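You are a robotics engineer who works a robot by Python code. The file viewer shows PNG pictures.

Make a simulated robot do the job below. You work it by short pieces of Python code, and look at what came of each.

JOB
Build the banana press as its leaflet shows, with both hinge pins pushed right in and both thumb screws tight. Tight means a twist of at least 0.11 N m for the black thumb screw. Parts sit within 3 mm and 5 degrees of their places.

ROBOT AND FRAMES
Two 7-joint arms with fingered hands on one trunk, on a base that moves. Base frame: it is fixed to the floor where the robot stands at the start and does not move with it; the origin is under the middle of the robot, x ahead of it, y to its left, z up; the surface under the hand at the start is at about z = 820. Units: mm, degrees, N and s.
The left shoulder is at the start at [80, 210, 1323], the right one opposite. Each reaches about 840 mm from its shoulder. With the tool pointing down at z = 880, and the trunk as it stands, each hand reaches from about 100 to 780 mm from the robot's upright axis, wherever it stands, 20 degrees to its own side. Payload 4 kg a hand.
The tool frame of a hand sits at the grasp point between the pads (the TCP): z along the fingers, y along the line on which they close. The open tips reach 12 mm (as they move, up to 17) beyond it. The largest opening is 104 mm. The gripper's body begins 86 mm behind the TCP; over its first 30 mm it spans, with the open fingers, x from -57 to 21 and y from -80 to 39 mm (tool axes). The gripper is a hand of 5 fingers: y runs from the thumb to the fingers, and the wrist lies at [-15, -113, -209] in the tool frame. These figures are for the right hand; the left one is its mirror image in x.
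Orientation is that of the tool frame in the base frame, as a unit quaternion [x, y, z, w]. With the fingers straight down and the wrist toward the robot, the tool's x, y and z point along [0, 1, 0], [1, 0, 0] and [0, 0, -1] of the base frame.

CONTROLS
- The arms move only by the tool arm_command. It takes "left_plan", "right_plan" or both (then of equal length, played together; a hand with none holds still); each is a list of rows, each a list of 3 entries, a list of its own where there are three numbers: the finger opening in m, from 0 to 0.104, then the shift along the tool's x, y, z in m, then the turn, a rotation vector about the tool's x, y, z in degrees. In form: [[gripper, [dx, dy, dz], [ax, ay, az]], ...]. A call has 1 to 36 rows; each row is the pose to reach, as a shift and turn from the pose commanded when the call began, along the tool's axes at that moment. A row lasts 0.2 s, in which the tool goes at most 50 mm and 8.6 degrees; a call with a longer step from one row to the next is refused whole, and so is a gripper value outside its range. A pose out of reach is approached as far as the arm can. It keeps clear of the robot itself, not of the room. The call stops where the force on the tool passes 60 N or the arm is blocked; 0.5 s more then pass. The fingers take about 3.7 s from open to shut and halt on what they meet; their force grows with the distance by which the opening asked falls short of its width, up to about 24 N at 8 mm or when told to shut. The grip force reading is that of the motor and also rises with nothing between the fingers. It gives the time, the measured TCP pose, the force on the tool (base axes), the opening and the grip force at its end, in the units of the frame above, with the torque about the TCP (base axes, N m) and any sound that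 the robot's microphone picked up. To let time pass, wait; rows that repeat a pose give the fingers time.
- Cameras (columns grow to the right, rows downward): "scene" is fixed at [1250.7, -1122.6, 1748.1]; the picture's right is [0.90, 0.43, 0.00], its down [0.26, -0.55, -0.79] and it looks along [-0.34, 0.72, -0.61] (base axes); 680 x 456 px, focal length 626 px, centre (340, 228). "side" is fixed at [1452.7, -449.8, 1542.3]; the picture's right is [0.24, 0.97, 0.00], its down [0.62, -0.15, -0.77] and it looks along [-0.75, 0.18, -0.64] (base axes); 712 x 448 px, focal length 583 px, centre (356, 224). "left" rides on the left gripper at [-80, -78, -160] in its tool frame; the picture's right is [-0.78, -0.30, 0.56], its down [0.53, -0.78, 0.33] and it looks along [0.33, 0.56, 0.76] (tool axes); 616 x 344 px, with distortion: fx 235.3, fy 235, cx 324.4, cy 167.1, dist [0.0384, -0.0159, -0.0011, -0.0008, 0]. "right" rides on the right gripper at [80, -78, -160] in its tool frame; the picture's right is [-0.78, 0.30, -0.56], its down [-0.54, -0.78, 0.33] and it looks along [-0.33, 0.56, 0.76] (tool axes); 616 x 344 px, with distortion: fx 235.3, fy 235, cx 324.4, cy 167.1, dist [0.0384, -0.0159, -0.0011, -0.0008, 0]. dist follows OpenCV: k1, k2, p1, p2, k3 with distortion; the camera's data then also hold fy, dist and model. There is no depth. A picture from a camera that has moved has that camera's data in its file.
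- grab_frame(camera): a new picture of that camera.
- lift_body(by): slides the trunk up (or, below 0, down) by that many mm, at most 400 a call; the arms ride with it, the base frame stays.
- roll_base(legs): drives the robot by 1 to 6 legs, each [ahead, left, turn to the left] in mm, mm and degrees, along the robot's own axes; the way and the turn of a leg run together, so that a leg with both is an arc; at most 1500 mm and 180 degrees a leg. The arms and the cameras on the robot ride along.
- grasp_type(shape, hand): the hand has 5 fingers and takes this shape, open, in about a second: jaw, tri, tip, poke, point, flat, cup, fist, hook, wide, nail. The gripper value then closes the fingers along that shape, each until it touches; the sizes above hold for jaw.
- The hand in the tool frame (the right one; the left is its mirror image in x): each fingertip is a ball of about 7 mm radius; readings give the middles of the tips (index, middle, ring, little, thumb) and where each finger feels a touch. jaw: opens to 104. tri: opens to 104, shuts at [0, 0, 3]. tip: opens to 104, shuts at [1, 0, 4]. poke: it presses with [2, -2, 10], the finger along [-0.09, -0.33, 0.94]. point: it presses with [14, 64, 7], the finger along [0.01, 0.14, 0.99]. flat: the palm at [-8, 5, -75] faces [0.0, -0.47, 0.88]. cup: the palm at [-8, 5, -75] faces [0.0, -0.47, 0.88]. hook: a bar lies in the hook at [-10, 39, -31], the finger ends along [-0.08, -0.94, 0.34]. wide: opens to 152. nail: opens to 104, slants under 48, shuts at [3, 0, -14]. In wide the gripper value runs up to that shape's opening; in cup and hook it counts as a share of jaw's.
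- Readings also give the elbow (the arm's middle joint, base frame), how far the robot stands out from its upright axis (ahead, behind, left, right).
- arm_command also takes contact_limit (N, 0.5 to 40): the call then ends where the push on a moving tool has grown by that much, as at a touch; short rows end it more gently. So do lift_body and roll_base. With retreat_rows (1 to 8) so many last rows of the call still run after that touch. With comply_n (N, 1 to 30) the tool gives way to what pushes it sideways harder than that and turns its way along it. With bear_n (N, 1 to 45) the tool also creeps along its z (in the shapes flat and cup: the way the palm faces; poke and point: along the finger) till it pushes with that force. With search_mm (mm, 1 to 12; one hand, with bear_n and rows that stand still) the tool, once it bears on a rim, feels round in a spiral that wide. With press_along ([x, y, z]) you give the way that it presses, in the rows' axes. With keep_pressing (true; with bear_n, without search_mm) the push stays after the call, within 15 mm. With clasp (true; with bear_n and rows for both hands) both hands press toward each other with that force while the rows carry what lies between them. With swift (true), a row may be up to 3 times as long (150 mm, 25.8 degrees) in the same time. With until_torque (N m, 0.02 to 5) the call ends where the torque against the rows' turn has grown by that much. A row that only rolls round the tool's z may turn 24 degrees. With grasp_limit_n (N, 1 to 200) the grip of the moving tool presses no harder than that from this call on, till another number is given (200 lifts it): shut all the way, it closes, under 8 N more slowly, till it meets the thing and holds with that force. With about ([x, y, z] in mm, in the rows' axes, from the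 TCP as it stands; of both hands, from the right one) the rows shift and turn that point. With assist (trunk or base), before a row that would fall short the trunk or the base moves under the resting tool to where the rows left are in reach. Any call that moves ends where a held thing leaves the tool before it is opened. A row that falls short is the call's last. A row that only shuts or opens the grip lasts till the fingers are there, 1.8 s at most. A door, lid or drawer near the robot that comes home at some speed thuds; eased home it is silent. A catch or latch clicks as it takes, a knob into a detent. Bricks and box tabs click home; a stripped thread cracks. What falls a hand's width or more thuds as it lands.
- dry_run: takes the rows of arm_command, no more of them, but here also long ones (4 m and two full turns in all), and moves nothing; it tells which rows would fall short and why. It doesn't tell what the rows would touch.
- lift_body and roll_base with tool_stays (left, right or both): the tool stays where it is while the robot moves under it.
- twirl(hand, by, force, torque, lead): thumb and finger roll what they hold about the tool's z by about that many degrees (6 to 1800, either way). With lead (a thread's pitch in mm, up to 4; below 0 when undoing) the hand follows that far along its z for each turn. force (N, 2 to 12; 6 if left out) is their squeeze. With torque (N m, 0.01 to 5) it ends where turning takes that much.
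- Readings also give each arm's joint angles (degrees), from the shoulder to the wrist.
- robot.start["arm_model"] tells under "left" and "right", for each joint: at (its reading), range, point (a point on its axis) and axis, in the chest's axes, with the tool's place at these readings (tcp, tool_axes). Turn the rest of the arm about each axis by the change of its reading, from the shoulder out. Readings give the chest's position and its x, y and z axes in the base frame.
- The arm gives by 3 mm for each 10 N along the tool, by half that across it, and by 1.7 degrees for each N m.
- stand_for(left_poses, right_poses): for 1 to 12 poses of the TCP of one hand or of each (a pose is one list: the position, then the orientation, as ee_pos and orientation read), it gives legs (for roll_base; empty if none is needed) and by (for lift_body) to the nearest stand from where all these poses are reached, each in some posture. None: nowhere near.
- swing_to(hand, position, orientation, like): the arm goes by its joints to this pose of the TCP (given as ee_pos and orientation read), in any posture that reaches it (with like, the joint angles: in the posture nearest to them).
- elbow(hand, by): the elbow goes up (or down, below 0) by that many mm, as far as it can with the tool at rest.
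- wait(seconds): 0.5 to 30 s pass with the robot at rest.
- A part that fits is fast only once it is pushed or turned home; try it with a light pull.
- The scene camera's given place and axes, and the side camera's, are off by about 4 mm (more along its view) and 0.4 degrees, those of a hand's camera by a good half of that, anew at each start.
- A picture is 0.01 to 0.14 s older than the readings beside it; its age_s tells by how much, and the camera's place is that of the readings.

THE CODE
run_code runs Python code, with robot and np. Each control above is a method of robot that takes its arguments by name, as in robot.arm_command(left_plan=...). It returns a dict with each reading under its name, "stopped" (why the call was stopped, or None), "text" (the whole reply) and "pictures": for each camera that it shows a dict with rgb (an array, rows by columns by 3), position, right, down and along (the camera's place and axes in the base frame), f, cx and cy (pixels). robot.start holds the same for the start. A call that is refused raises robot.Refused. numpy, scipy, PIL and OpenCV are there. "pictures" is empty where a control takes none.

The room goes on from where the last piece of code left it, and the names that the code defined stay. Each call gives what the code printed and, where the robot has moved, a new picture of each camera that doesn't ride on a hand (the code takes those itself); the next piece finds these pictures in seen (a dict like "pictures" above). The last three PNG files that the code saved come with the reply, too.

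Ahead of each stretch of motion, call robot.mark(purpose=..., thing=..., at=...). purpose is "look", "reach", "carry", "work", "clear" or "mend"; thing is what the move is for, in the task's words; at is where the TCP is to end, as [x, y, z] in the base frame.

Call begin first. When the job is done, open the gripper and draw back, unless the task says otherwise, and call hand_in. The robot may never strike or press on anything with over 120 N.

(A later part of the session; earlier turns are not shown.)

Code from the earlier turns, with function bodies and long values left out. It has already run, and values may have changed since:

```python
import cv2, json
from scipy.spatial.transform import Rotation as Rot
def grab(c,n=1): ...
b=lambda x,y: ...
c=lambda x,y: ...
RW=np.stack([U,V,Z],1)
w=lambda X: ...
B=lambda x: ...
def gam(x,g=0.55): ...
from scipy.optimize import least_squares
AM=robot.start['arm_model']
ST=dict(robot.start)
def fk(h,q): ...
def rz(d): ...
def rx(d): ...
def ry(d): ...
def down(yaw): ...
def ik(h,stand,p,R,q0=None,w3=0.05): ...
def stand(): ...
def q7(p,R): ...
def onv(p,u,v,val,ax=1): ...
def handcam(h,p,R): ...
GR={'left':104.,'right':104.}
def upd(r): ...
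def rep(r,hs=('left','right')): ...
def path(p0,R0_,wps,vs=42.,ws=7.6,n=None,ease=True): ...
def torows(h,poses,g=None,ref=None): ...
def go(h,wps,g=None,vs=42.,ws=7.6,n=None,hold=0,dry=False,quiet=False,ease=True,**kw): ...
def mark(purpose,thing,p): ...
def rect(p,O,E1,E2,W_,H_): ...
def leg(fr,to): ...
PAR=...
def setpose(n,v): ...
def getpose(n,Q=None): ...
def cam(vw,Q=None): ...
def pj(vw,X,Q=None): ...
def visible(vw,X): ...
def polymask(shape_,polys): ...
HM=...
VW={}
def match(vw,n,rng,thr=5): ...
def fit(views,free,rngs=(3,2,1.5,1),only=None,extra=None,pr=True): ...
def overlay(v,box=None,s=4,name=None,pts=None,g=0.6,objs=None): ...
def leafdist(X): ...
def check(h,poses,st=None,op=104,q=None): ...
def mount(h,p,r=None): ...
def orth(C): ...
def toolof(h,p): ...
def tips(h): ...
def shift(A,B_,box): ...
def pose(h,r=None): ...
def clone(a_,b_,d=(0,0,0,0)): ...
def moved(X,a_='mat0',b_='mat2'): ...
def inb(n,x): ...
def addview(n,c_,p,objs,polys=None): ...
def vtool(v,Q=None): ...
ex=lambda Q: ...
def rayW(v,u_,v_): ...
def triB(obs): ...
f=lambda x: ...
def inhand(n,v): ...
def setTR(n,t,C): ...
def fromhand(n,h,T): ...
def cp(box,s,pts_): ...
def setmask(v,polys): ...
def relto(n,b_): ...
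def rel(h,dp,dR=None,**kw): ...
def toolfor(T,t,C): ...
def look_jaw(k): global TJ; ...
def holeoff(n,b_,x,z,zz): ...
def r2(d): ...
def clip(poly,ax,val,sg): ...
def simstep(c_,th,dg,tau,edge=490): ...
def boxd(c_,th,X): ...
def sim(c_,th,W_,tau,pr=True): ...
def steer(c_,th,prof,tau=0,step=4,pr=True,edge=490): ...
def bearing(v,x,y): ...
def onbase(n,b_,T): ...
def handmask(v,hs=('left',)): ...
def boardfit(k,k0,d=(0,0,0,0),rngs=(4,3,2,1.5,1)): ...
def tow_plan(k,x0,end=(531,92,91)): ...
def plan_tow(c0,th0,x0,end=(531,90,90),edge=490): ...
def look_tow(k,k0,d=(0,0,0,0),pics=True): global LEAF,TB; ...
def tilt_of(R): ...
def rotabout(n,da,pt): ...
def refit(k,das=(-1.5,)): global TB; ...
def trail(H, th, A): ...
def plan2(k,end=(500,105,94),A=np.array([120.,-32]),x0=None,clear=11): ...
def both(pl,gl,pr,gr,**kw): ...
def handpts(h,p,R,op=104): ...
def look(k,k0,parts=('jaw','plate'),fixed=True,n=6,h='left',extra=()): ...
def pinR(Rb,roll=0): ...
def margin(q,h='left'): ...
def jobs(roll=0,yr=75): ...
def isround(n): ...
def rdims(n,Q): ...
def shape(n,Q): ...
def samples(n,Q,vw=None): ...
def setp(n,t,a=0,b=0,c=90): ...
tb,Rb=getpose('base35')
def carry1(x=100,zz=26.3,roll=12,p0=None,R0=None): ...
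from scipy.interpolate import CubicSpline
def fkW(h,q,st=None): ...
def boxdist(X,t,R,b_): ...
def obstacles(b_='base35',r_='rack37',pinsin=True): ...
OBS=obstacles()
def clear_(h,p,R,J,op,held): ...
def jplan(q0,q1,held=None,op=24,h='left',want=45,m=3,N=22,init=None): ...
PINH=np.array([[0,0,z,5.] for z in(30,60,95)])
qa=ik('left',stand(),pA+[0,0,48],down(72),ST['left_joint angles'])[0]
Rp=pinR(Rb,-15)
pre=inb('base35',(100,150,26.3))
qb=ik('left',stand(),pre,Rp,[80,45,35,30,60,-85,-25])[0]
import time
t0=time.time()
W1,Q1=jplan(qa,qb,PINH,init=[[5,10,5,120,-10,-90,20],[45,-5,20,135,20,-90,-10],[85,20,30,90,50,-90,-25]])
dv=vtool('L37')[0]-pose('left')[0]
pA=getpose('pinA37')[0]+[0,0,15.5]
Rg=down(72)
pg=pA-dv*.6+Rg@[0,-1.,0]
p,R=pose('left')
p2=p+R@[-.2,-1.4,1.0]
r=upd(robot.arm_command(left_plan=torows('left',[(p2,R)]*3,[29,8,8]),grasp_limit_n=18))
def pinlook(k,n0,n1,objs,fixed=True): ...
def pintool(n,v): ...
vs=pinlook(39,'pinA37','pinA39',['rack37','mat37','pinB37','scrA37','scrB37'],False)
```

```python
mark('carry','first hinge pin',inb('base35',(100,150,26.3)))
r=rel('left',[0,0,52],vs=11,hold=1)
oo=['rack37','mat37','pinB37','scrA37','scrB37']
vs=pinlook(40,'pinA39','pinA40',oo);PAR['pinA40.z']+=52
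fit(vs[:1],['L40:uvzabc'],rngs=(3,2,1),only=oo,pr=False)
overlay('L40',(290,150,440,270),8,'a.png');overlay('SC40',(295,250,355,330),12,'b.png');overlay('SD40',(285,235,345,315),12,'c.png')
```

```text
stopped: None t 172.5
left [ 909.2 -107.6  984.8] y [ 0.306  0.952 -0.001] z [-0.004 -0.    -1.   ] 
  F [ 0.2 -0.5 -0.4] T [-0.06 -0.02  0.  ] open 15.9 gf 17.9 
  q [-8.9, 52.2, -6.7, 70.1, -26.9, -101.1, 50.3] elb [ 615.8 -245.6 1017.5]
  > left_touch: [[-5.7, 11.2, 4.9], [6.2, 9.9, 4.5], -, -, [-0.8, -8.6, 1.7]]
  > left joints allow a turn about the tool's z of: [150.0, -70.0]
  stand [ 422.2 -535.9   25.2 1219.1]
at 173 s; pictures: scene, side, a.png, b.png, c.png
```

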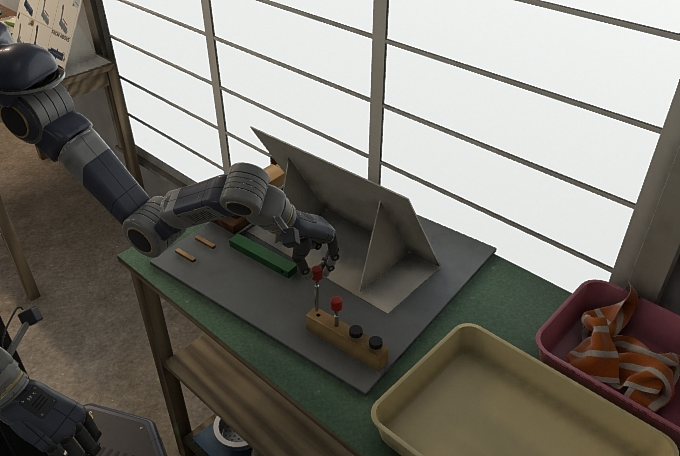

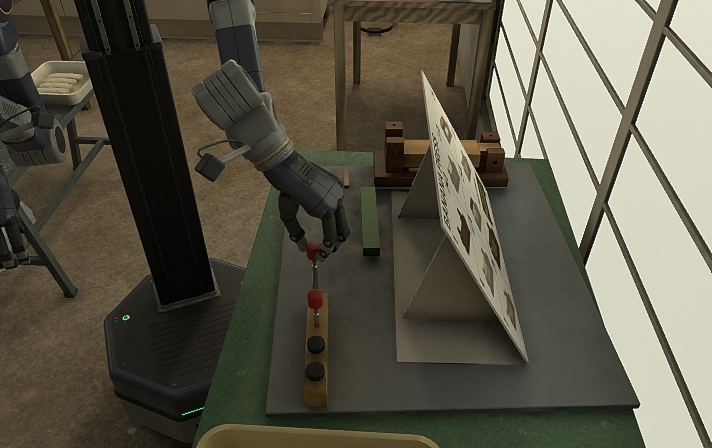

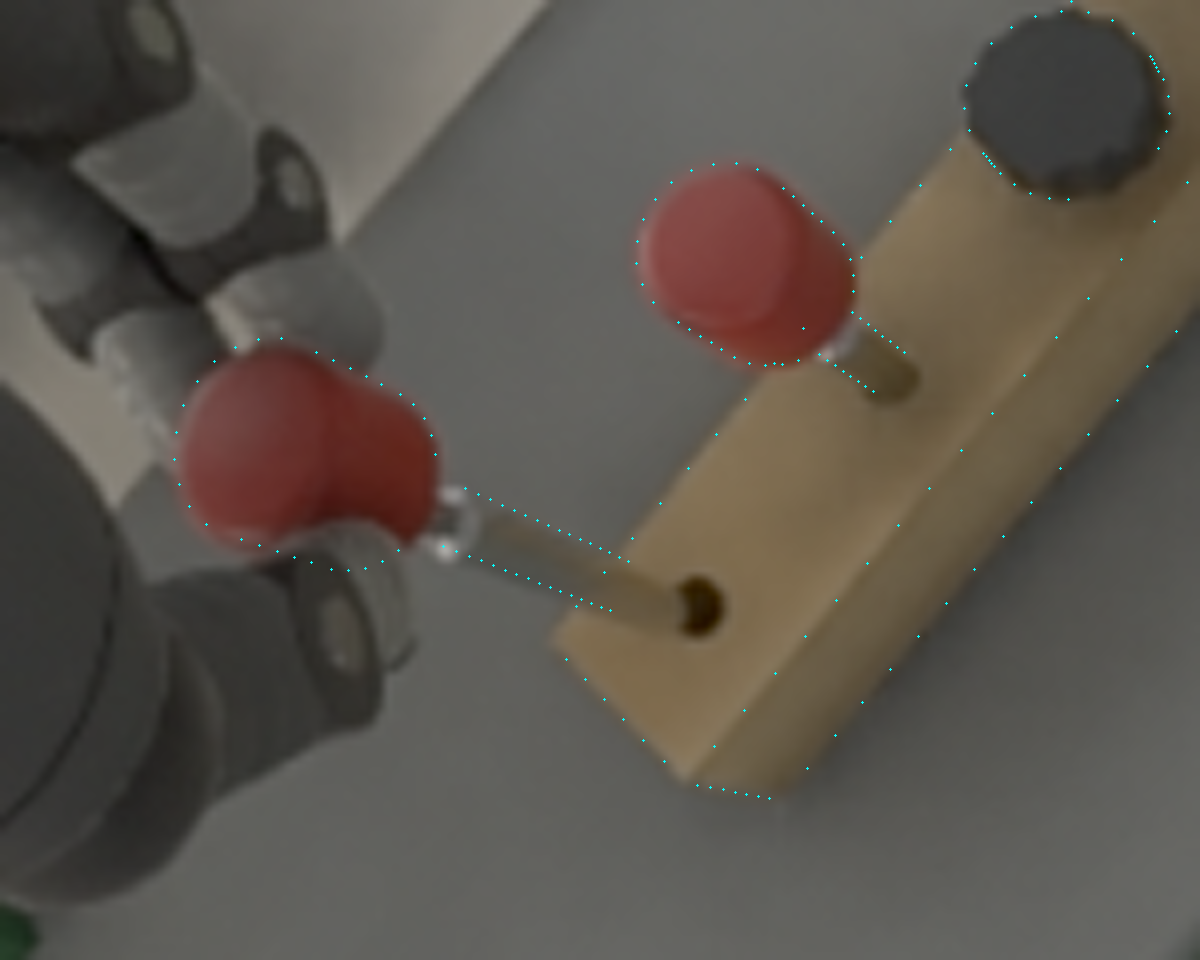

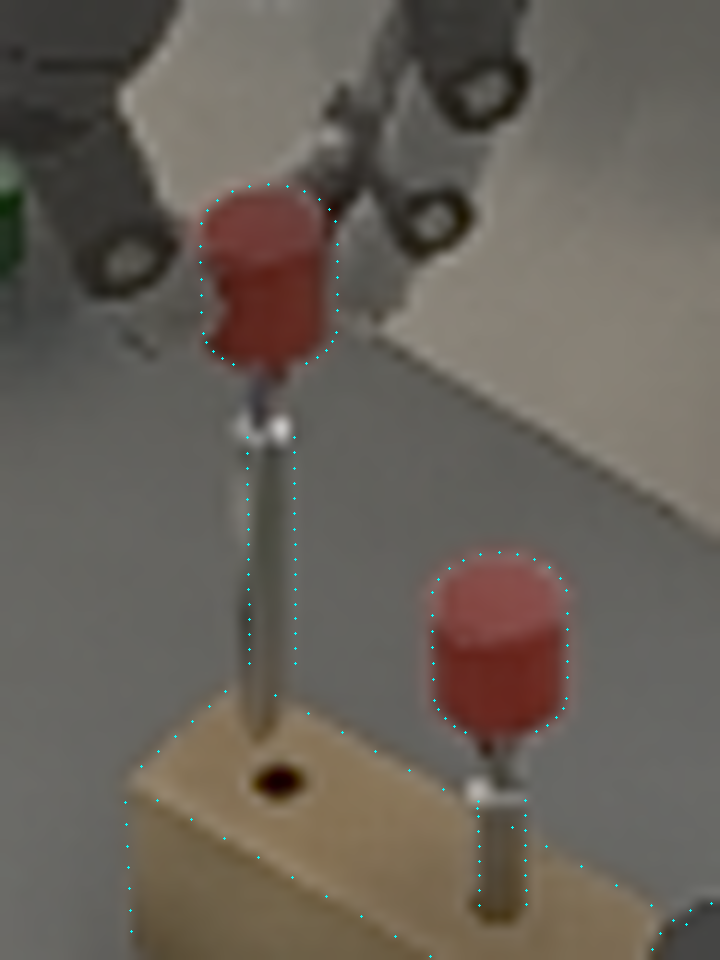

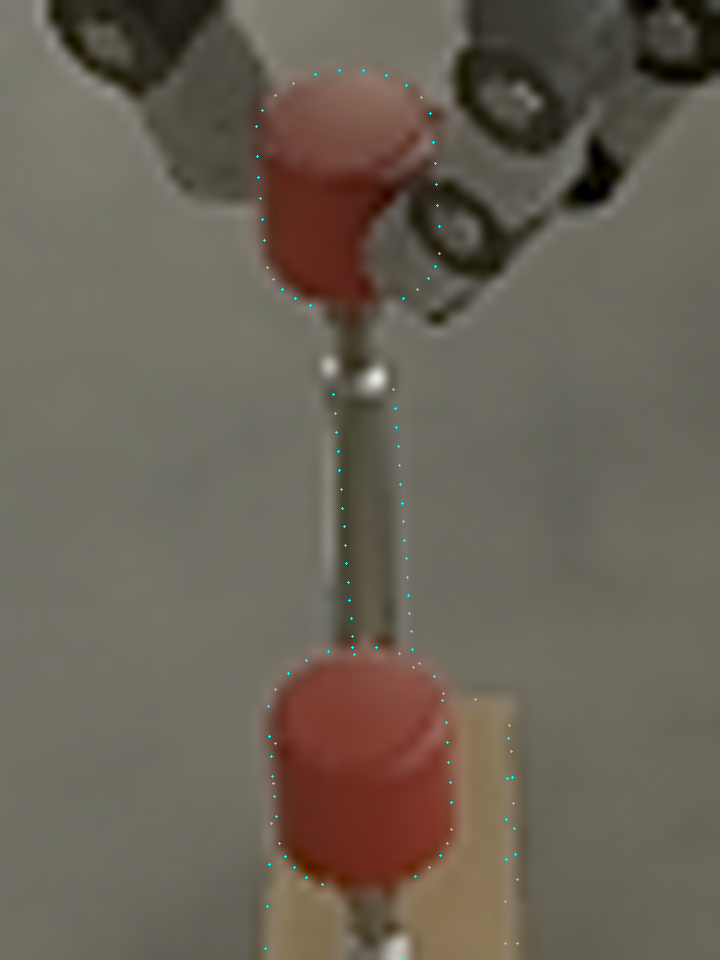

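```python
THUMB=[(322,219),(328,213),(338,213),(344,222),(344,240),(322,245)]
setmask('L40',HM['left']+[THUMB]);setmask('SD40',[[(314,250),(325,244),(325,264),(314,264)],[(300,288),(330,288),(330,315),(300,315)]])
PAR['pinA40.v']-=1.0;PAR['pinA40.z']-=.5;PAR['pinA40.c']-=1.2
fit(vs,['pinA40:uvzbc'],rngs=(2,1.5,1,1),only=['pinA40']);pintool('pinA40','L40')
def axpt(n,v,px):
    t,C=getpose(n);o,d=rayW(v,*px);s=np.linalg.lstsq(np.c_[-C[:,1],-d],o-t,rcond=None)[0];return s[0].round(1),np.linalg.norm(t-C[:,1]*s[0]-o-d*s[1]).round(2)
print(axpt('pinA40','SC40',(295+260.5/12-.5,250+743/12-.5)),axpt('pinA40','L40',(290+686/8-.5,150+610/8-.5)),'groove end',axpt('pinA40','SC40',(295+265/12-.5,250+430/12-.5)))
overlay('L40',(300,180,400,240),13,'a.png');overlay('SC40',(295,250,355,330),12,'b.png')
```

```text
pinA40.u=909.16(0.24) pinA40.v=-106.38(0.26) pinA40.z=969.74(0.47) pinA40.b=1.08(0.33) pinA40.c=88.76(0.36)
[('L40', 'pinA40', 49, 0.14), ('SC40', 'pinA40', 53, 0.14), ('SD40', 'pinA40', 48, 0.23)]
pinA40 origin in tool [ 0.75  2.19 15.83] axis tilt x,y deg [ 0.5  -1.36] tip [ 1.44  0.28 95.8 ]
(np.float64(89.6), np.float64(0.21)) (np.float64(92.7), np.float64(1.79)) groove end (np.float64(21.4), np.float64(0.02))
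at 173 s; pictures: a.png, b.png
```

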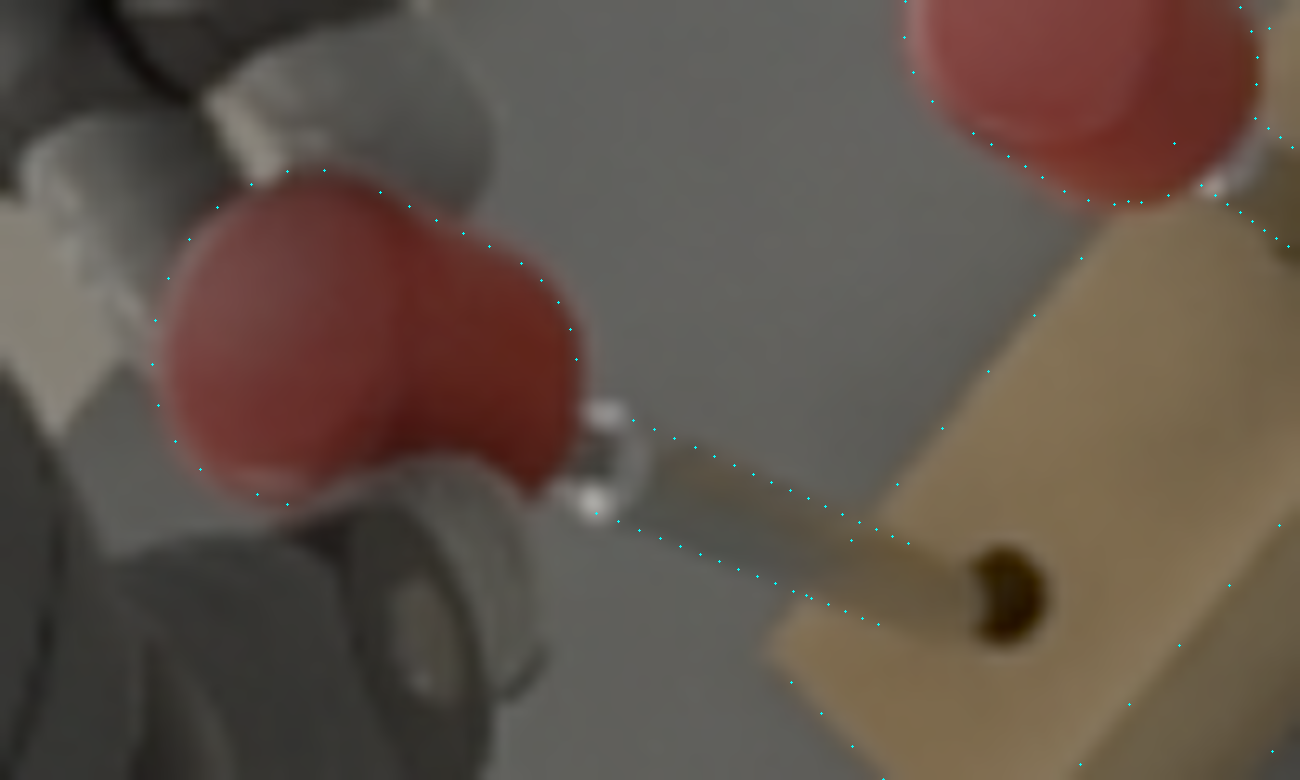

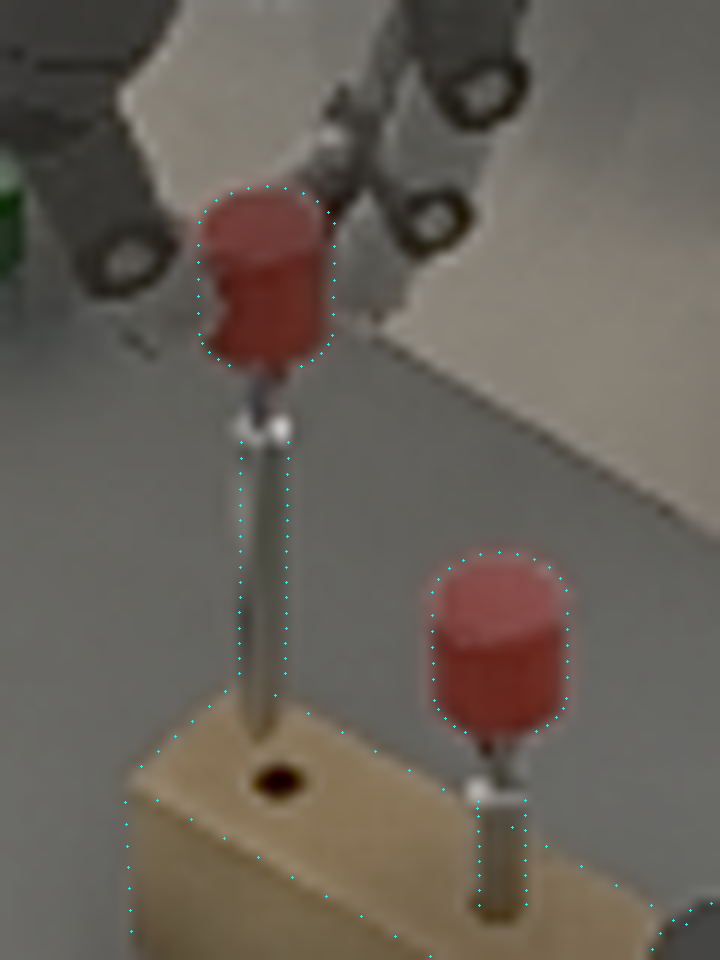

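```python
PAR['pL']=87.;TP=inhand('pinA40','L40')
PINH=np.array([[0,0,z,4.5] for z in(30,55,78,99)])
Rp=pinR(Rb,-25);pre=inb('base35',(100,166,26.3));qb,e,J=ik('left',stand(),pre,Rp,[80,45,35,30,60,-85,-5]);print(qb,e,np.linalg.norm(J[2]-J[0]))
qa=ST['left_joint angles']
W1,Q1=jplan(qa,qb,PINH,init=Q1[[3,6,9]],want=50)
wl=W1[1:-1]+[(pre,Rp)];wl[0]=(wl[0][0]+[8,0,6],wl[0][1])
go('left',wl,dry=True,vs=40,ws=6.5)
```

```text
[ 91.  44.  28.  33.  55. -90.   4.] 0.0 564.3881642982957
cost 119.6 ['leaf', 'table', 'board', 'press', 'posts', 'rack', 'stand', 'pinB']
[ 912. -108.  987.] [-0.  0. -1.] [  -9.   52.   -7.   70.  -27. -101.   50.] [114.  63.  44. 215. 205.  -4.  70.  27.]
[ 868. -121.  998.] [ 0.2  -0.1  -0.97] [  -5.   41.   -5.   93.  -18. -102.   50.] [117.  76.  57. 187. 185.  11.  79.  54.]
[ 800. -124. 1005.] [ 0.35 -0.2  -0.91] [   2.   29.   -2.  113.   -7. -103.   47.] [113.  65.  58. 177. 185.  60.  75. 108.]
[ 711. -109. 1000.] [ 0.46 -0.27 -0.85] [  13.   16.    8.  128.    8. -103.   41.] [ 95.  48.  51. 172. 138. 132.  52. 184.]
[603. -87. 985.] [ 0.56 -0.27 -0.78] [  29.    3.   23.  136.   30. -103.   30.] [ 82.  62.  63. 116.  60. 226.  57. 279.]
[495. -79. 975.] [ 0.68 -0.15 -0.72] [  48.   -7.   40.  136.   52. -103.   18.] [134.  78.  59.  74.  50. 321. 127. 375.]
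[404. -80. 969.] [ 0.75  0.06 -0.65] [  64.  -11.   51.  130.   66. -103.    8.] [212.  79.  60.  55.  62. 405. 178. 459.]
[343. -63. 957.] [ 0.8   0.22 -0.55] [  75.   -6.   52.  119.   69. -104.    3.] [218.  76.  62.  51.  50. 453. 220. 504.]
[310. -14. 939.] [ 0.86  0.26 -0.44] [  82.    5.   47.  104.   64. -104.    2.] [206.  50.  65.  67.  64. 443. 240. 496.]
[300.  54. 926.] [ 0.92  0.19 -0.35] [  86.   18.   39.   87.   58. -103.    3.] [181.  46.  48.  67.  66. 452. 245. 505.]
[301. 115. 917.] [ 0.96  0.13 -0.25] [  88.   28.   34.   70.   54. -100.    4.] [160.  67.  67.  60.  58. 470. 242. 521.]
[311. 165. 906.] [ 0.99  0.08 -0.13] [ 90.  37.  30.  51.  54. -95.   4.] [144.  68.  60.  48.  43. 490. 241. 539.]
[331. 204. 895.] [1.   0.05 0.  ] [ 91.  44.  28.  33.  55. -90.   4.] [129.  69.  52.  33.  21. 509. 237. 556.]
26 rows every row is in reach
left fingertips at the last pose, as now bent (base frame): [[388.0, 117.0, 890.0], [385.0, 108.0, 874.0], [313.0, 102.0, 867.0], [307.0, 98.0, 857.0], [379.0, 88.0, 894.0]]
at 173 s; pictures: scene, side
```

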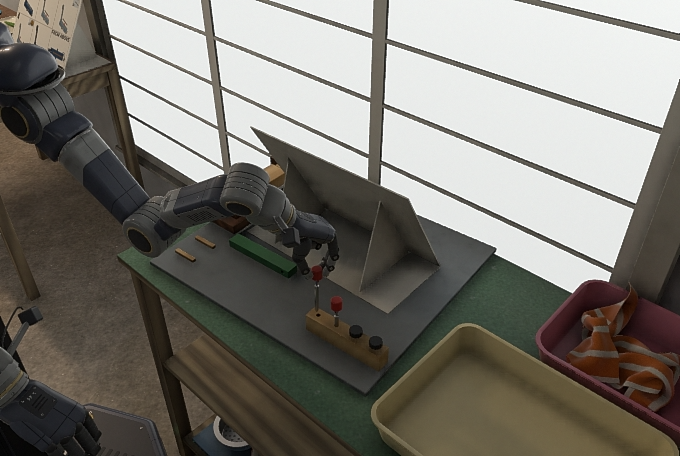

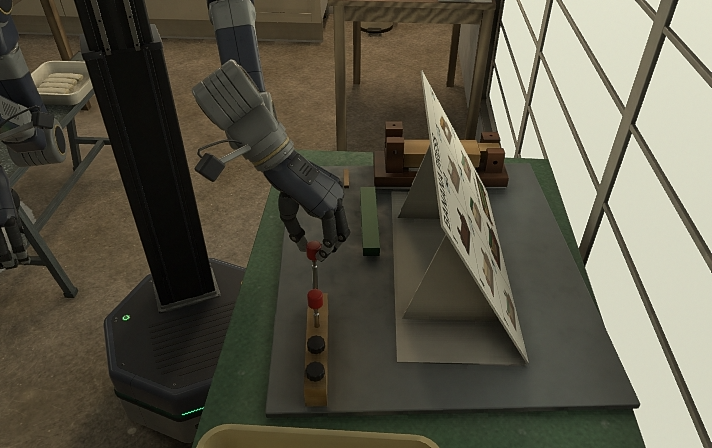

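```python
mark('carry','first hinge pin',pre)
r=go('left',wl,vs=40,ws=6.5,hold=1)
def look2(k,k0,pin,T,parts=('jaw','plate'),fixed=True,extra=()):
    fromhand(f'{pin}{k}','left',T);vs=look(k,k0,parts,False,10,extra=[f'{pin}{k}']+list(extra));setmask(f'L{k}',HM['left']+[THUMB]);o=VW[f'L{k}']['objs']
    if fixed:
        addview(f'SC{k}','scene',grab('scene',10),o);addview(f'SD{k}','side',grab('side',12),o);vs+=[f'SC{k}',f'SD{k}']
    return vs
vs=look2(41,35,'pinA',TP)
fit(vs[:1],['L41:uvzabc'],rngs=(3,2,1.5,1),only=['base41','jaw41']);print([round(PAR['L41.'+c],2) for c in 'uvzabc'])
overlay('L41',(260,110,480,280),6,'a.png');overlay('SD41',(430,80,530,190),9,'b.png');overlay('SC41',(170,90,320,230),7,'c.png')
```

```text
stopped: None t 178.9
left [335.2 204.9 886.2] y [-0.037  0.904 -0.425] z [ 0.999  0.04  -0.   ] 
  F [ 0.  -0.4  0.1] T [ 0.03  0.02 -0.01] open 15.9 gf 18.0 
  q [84.3, 48.0, 52.7, 31.0, 34.1, -93.0, -1.1] elb [ 344.  -106.8 1011.3]
  > left_touch: [[-5.3, 9.8, 3.3], [5.9, 9.0, 5.7], -, -, [-0.3, -9.4, 2.9]]
  > left joints allow a turn about the tool's z of: [30.0, -60.0]
  stand [ 422.2 -535.9   25.2 1220. ]

[('L41', 'base41', 130, 0.2), ('L41', 'jaw41', 74, 0.28)]
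[-0.11, 0.64, -0.54, -0.04, -0.01, -0.0]
at 179 s; pictures: scene, side, a.png, b.png, c.png
```

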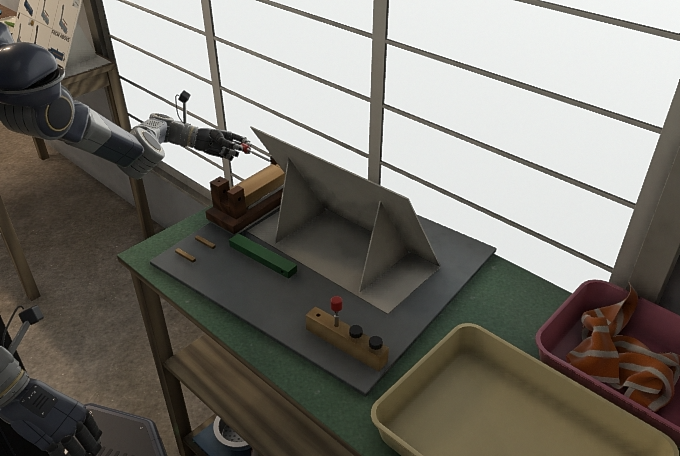

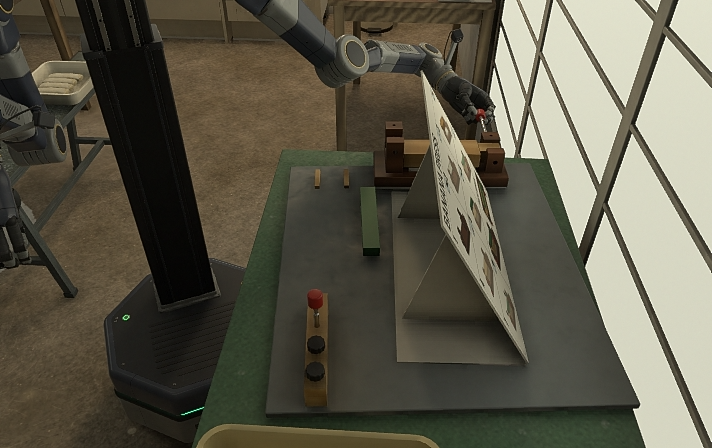

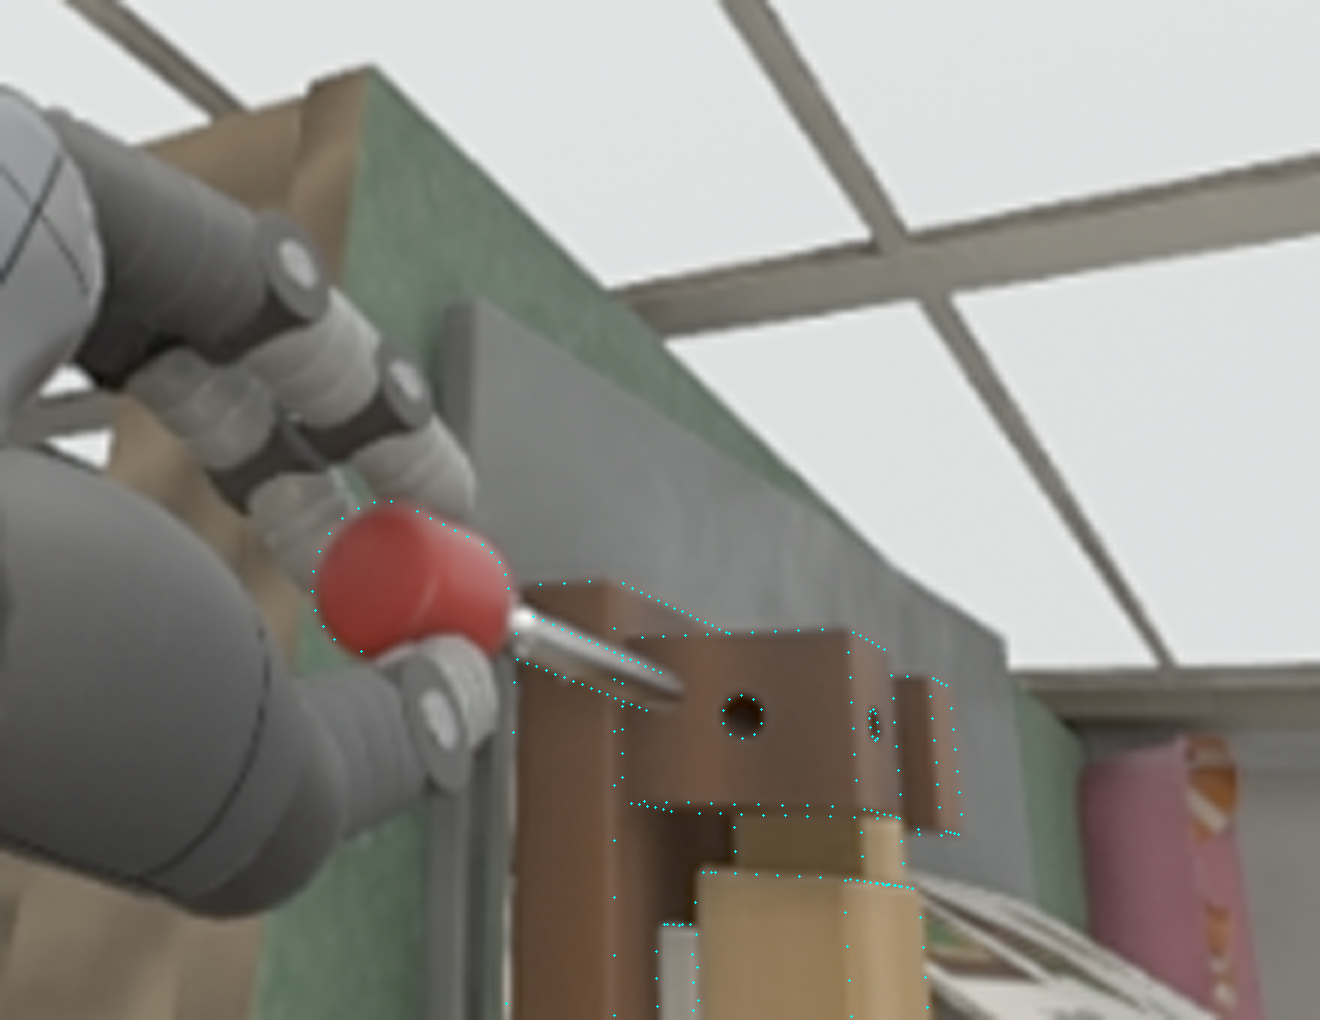

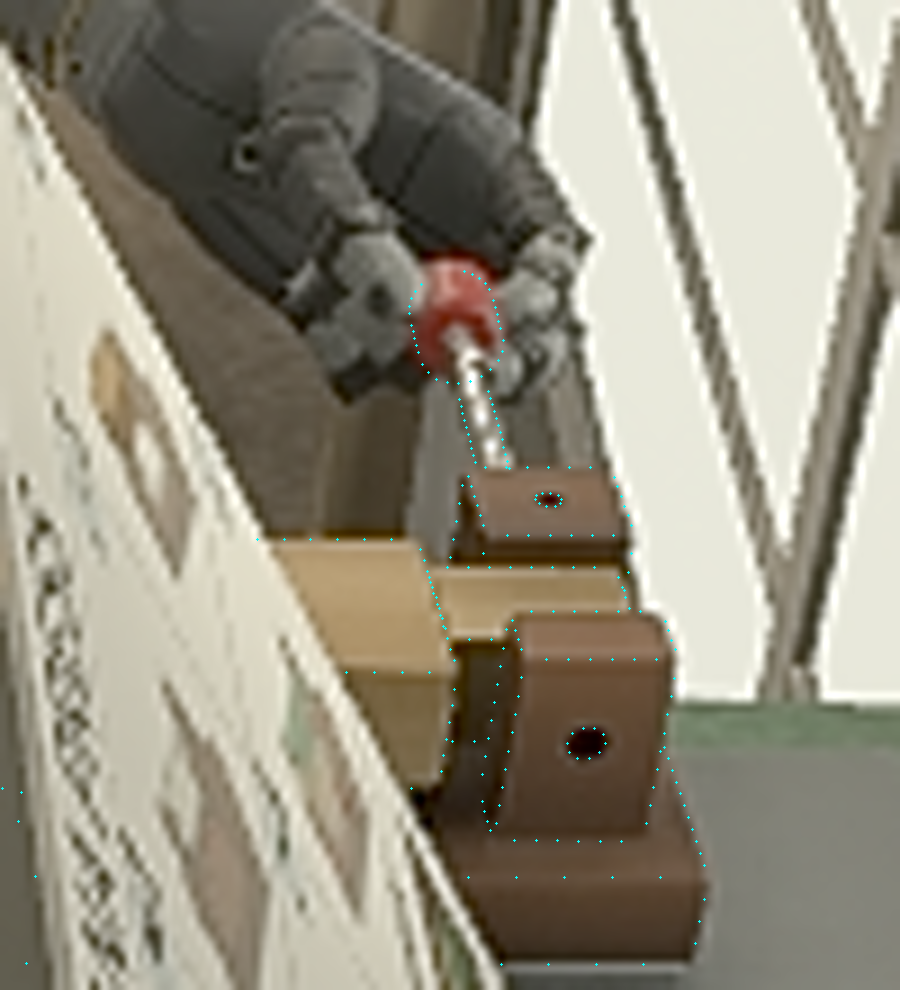

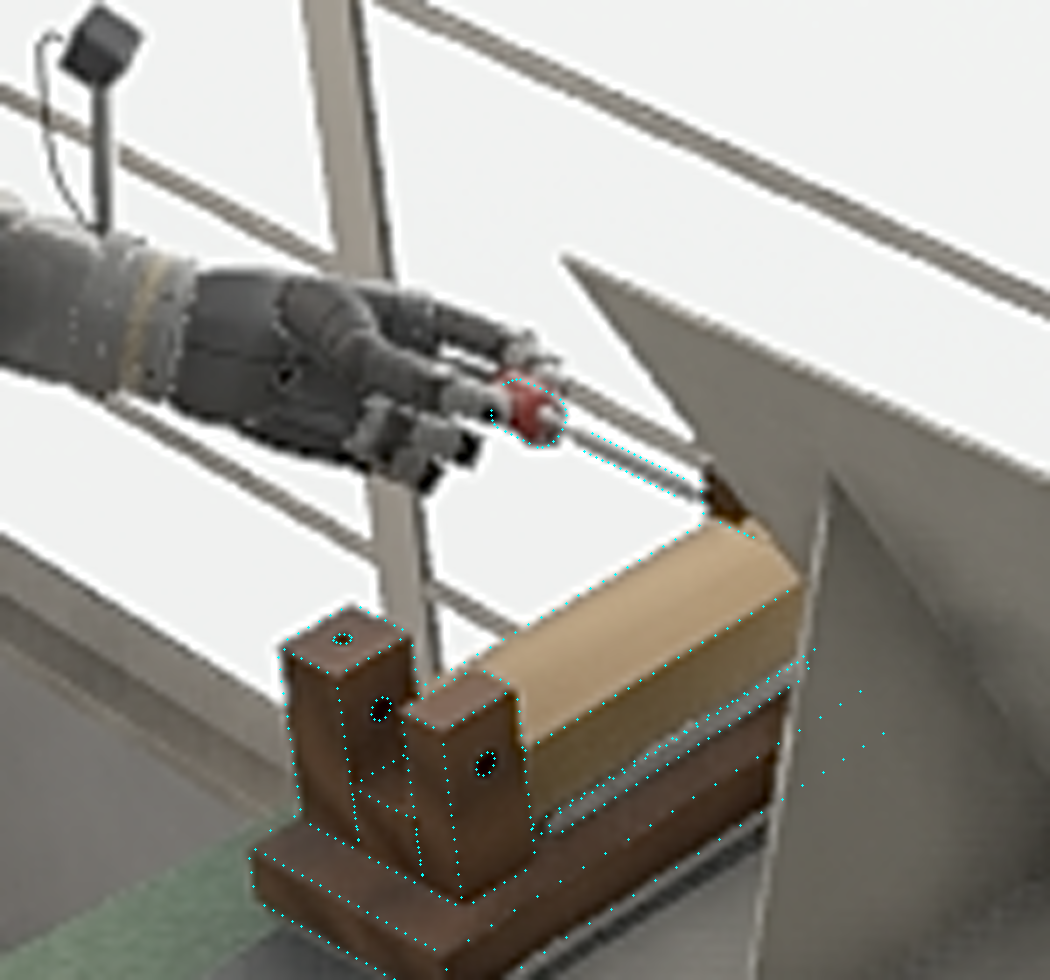

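```python
def nospin(n):
    t,C=getpose(n);a=C[:,1];setp(n,t,np.degrees(np.arctan2(-a[0],a[1])),0,np.degrees(np.arcsin(a[2])))
def pinoff(n,b_,x,zz):
    t,C=getpose(n);tb,Rb=getpose(b_);o=Rb.T@(t-tb)-[x,PAR['thick'],PAR[zz]];a=Rb.T@C[:,1]
    print(n,'knob',o.round(2),'tip',(o-a*PAR['pL']).round(2),'tilt',np.degrees(a[[0,2]]).round(2));return o,a
fromv=lambda n,v,T:setTR(n,vtool(v)[0]+vtool(v)[1]@T[0],vtool(v)[1]@T[1])
def fingermask(v,h='left'):
    vw=VW[v];m=vw['mask'].astype(np.uint8);c_=cam(vw);p,R=pose(h)
    for i in(0,1,4):
        x=np.array(ST[h+'_fingertips'][i],float);A=p+R@x;B_=p+R@(x+[0,np.sign(x[1])*12,-25]);uv=pj(vw,np.array([A,B_]));d=(B(A)-c_['position'])@c_['along']
        cv2.line(m,tuple(map(int,uv[0].round())),tuple(map(int,uv[1].round())),1,int(15*c_['f']/d))
    vw['mask']=m>0
fingermask('SC41');fingermask('SD41')
fromv('pinA41','L41',TP);nospin('pinA41')
fit(vs,['pinA41:uvzac','jaw41:uvz','L41:uvzabc'],rngs=(1.5,1,1),only=['pinA41','base41','jaw41'])
pintool('pinA41','L41');pinoff('pinA41','base41',100,'zl');print(holeoff('jaw41','base41',100,'zl','jz'),(vtool('L41')[0]-pose('left')[0]).round(2))
tip=lambda n:inb(n,(0,-rdims(n,PAR)[3],0))
overlay('L41',(300,180,430,270),10,'a.png',pts=[tip('pinA41'),inb('base41',(100,45.4,26.3))]);overlay('SD41',(460,100,515,150),16,'b.png');overlay('SC41',(230,130,290,175),16,'c.png',pts=[tip('pinA41')])
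```

```text
pinA41.u=349.83(0.77) pinA41.v=206.89(0.39) pinA41.z=886.08(0.46) pinA41.a=92.60(0.52) pinA41.c=2.75(0.95) jaw41.u=499.70(0.31) jaw41.v=210.96(0.21) jaw41.z=872.75(0.19)
[('L41', 'base41', 133, 0.24), ('L41', 'jaw41', 73, 0.25), ('L41', 'pinA41', 52, 0.18), ('SC41', 'base41', 253, 0.12), ('SC41', 'jaw41', 71, 0.25), ('SC41', 'pinA41', 38, 0.25), ('SD41', 'base41', 339, 0.25), ('SD41', 'jaw41', 74, 0.26), ('SD41', 'pinA41', 27, 0.33)]
pinA41 origin in tool [-0.44  0.79 14.87] axis tilt x,y deg [2.34 1.45] tip [  3.11   2.99 101.77]
pinA41 knob [  2.77 105.63  -4.6 ] tip [ 2.82 18.72 -8.61] tilt [-0.03  2.64]
[0.13 1.11 0.3 ] [-0.19  0.51 -0.17]
at 179 s; pictures: a.png, b.png, c.png
```

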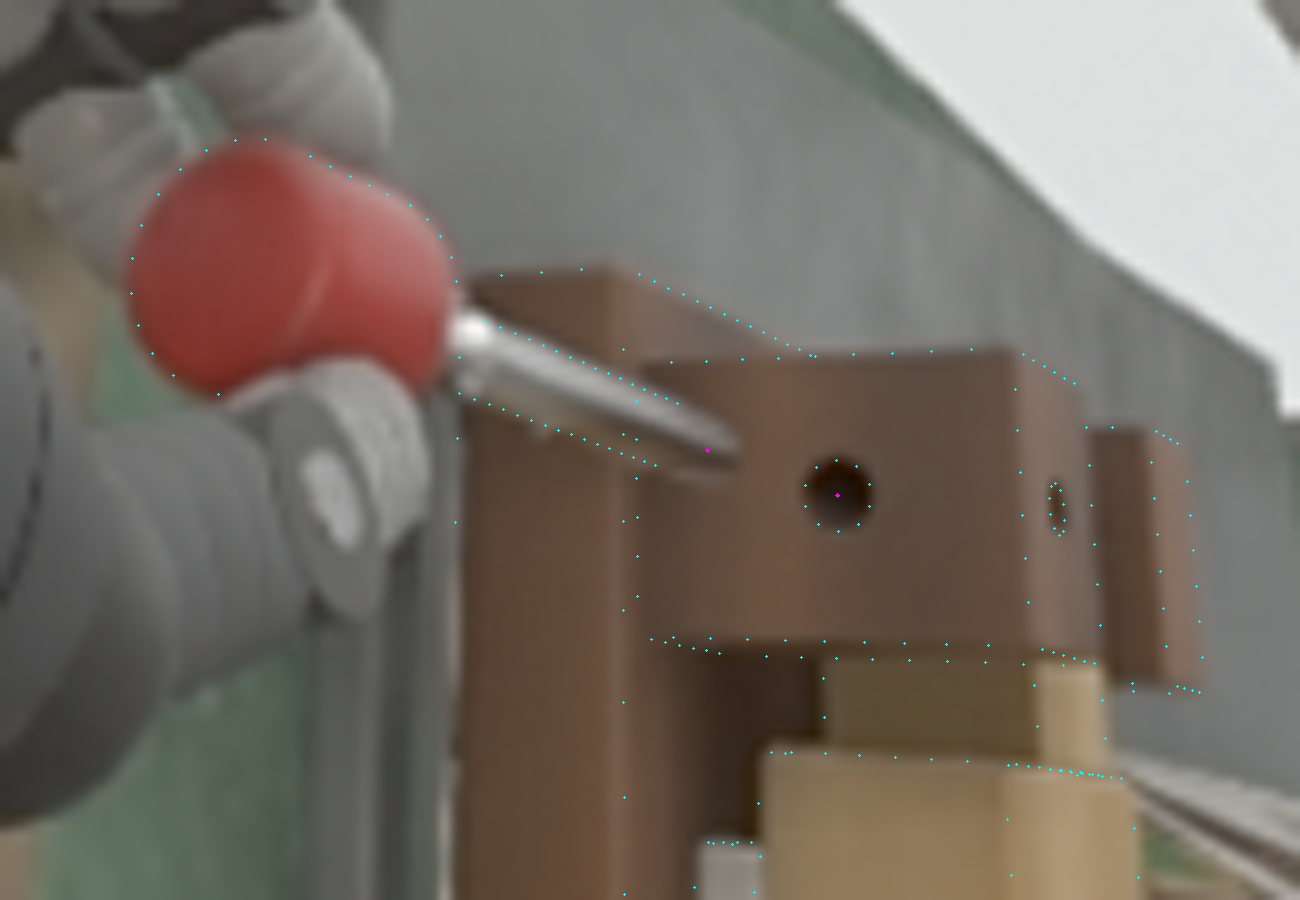

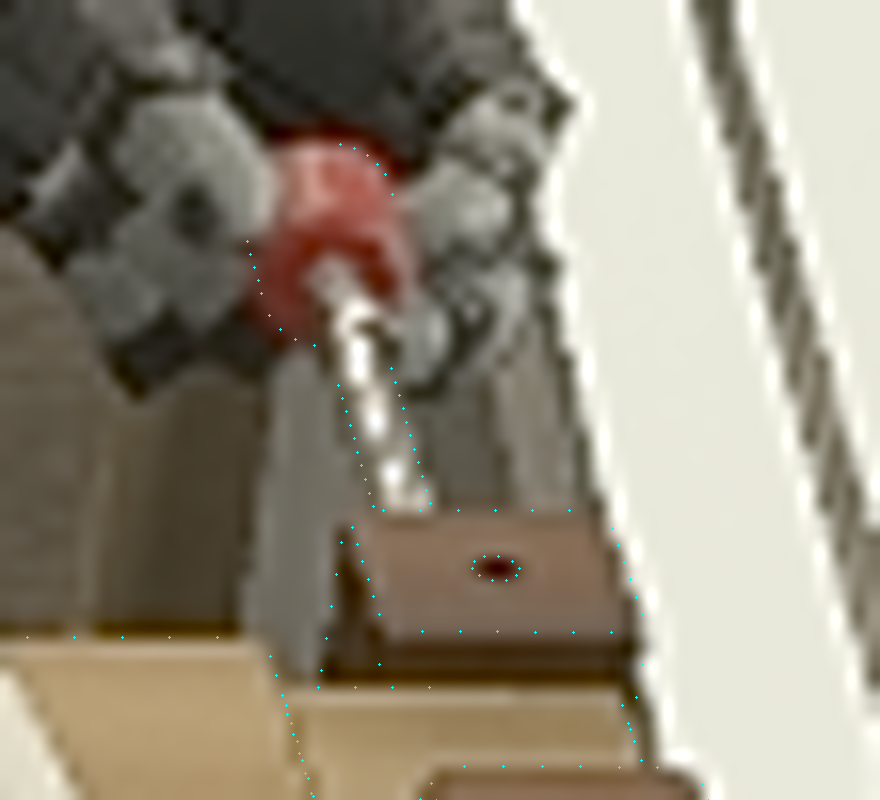

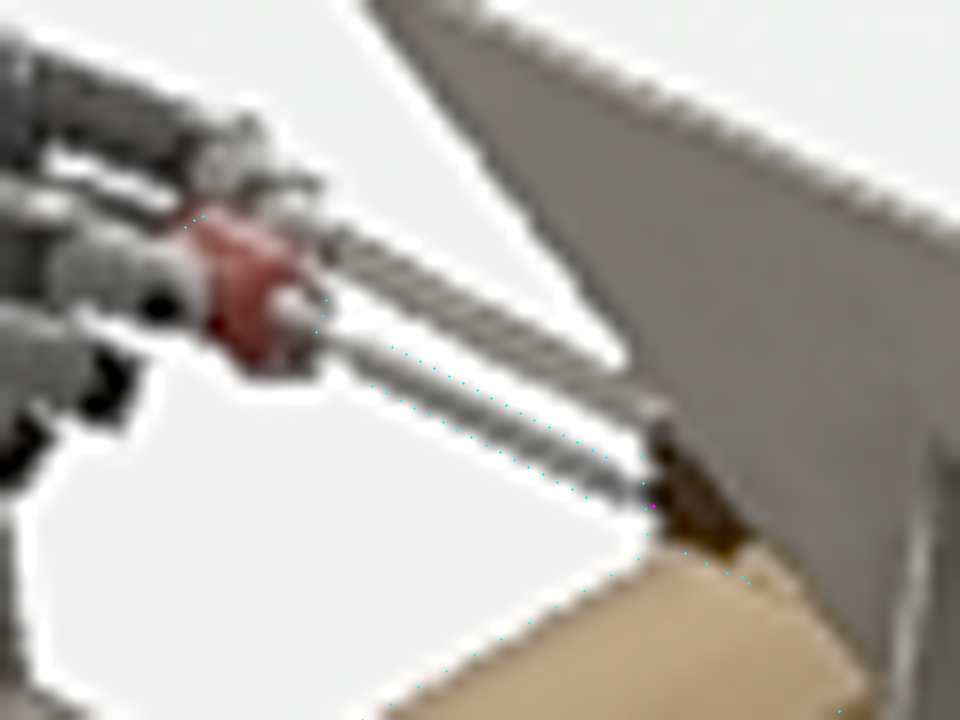

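```python
_samples1=samples
def samples(n,Q,vw=None):
    P,T=_samples1(n,Q,vw)
    if n.startswith('pin') and vw['c']=='left':
        t,R=getpose(n,Q);a=R[:,1];d=RW.T@cam(vw,Q)['position']-t;e1=d-a*(d@a);e1/=np.linalg.norm(e1);e2=np.cross(a,e1);x=np.radians(np.linspace(150,210,5))[:,None]
        P=np.vstack([P,t-a*Q['pL']+2.4*(np.cos(x)*e1+np.sin(x)*e2)]);T=np.vstack([T,-np.sin(x)*e1+np.cos(x)*e2])
    return P,T
print(axpt('pinA41','L41',(300+74.3-.5,180+46.4-.5)))
endpx=np.array([300+74.3-.5,180+46.4-.5])
def ex(Q):
    t,C=getpose('pinA41',Q);return (pj(VW['L41'],t-C[:,1]*92.7,Q)[0]-endpx)/.5
fit(vs,['pinA41:uvzac','L41:uvzabc'],rngs=(1.5,1,1),only=['pinA41','base41','jaw41'],extra=ex)
pintool('pinA41','L41');pinoff('pinA41','base41',100,'zl')
fit(vs,['pinA41:uvzac','L41:uvzabc'],rngs=(1,1),only=['pinA41','base41','jaw41'])
pintool('pinA41','L41');pinoff('pinA41','base41',100,'zl')
overlay('L41',(300,180,430,270),10,'a.png',pts=[tip('pinA41'),inb('base41',(100,45.4,26.3))]);overlay('SC41',(230,130,290,175),16,'c.png',pts=[tip('pinA41')])
```

```text
(np.float64(98.8), np.float64(0.13))
pinA41.u=350.17(0.79) pinA41.v=206.88(0.40) pinA41.z=886.01(0.49) pinA41.a=92.07(0.30) pinA41.c=1.56(0.38)
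[('L41', 'base41', 135, 0.24), ('L41', 'jaw41', 73, 0.26), ('L41', 'pinA41', 52, 0.21), ('SC41', 'base41', 253, 0.12), ('SC41', 'jaw41', 71, 0.25), ('SC41', 'pinA41', 38, 0.38), ('SD41', 'base41', 339, 0.25), ('SD41', 'jaw41', 74, 0.25), ('SD41', 'pinA41', 27, 0.26)]
pinA41 origin in tool [-0.39  0.85 15.28] axis tilt x,y deg [1.5  0.46] tip [  1.88   1.54 102.25]
pinA41 knob [  2.75 105.29  -4.67] tip [ 1.99 18.32 -6.88] tilt [0.5  1.46]
pinA41.u=349.99(0.77) pinA41.v=206.94(0.39) pinA41.z=886.03(0.47) pinA41.a=92.32(0.32) pinA41.c=2.31(0.49)
[('L41', 'base41', 134, 0.25), ('L41', 'jaw41', 73, 0.26), ('L41', 'pinA41', 55, 0.19), ('SC41', 'base41', 253, 0.12), ('SC41', 'jaw41', 71, 0.25), ('SC41', 'pinA41', 38, 0.28), ('SD41', 'base41', 339, 0.25), ('SD41', 'jaw41', 74, 0.25), ('SD41', 'pinA41', 26, 0.32)]
pinA41 origin in tool [-0.42  0.88 15.08] axis tilt x,y deg [2.05 1.  ] tip [  2.7    2.4  102.02]
pinA41 knob [  2.82 105.47  -4.64] tip [ 2.44 18.54 -7.98] tilt [0.25 2.2 ]
at 179 s; pictures: a.png, c.png
```

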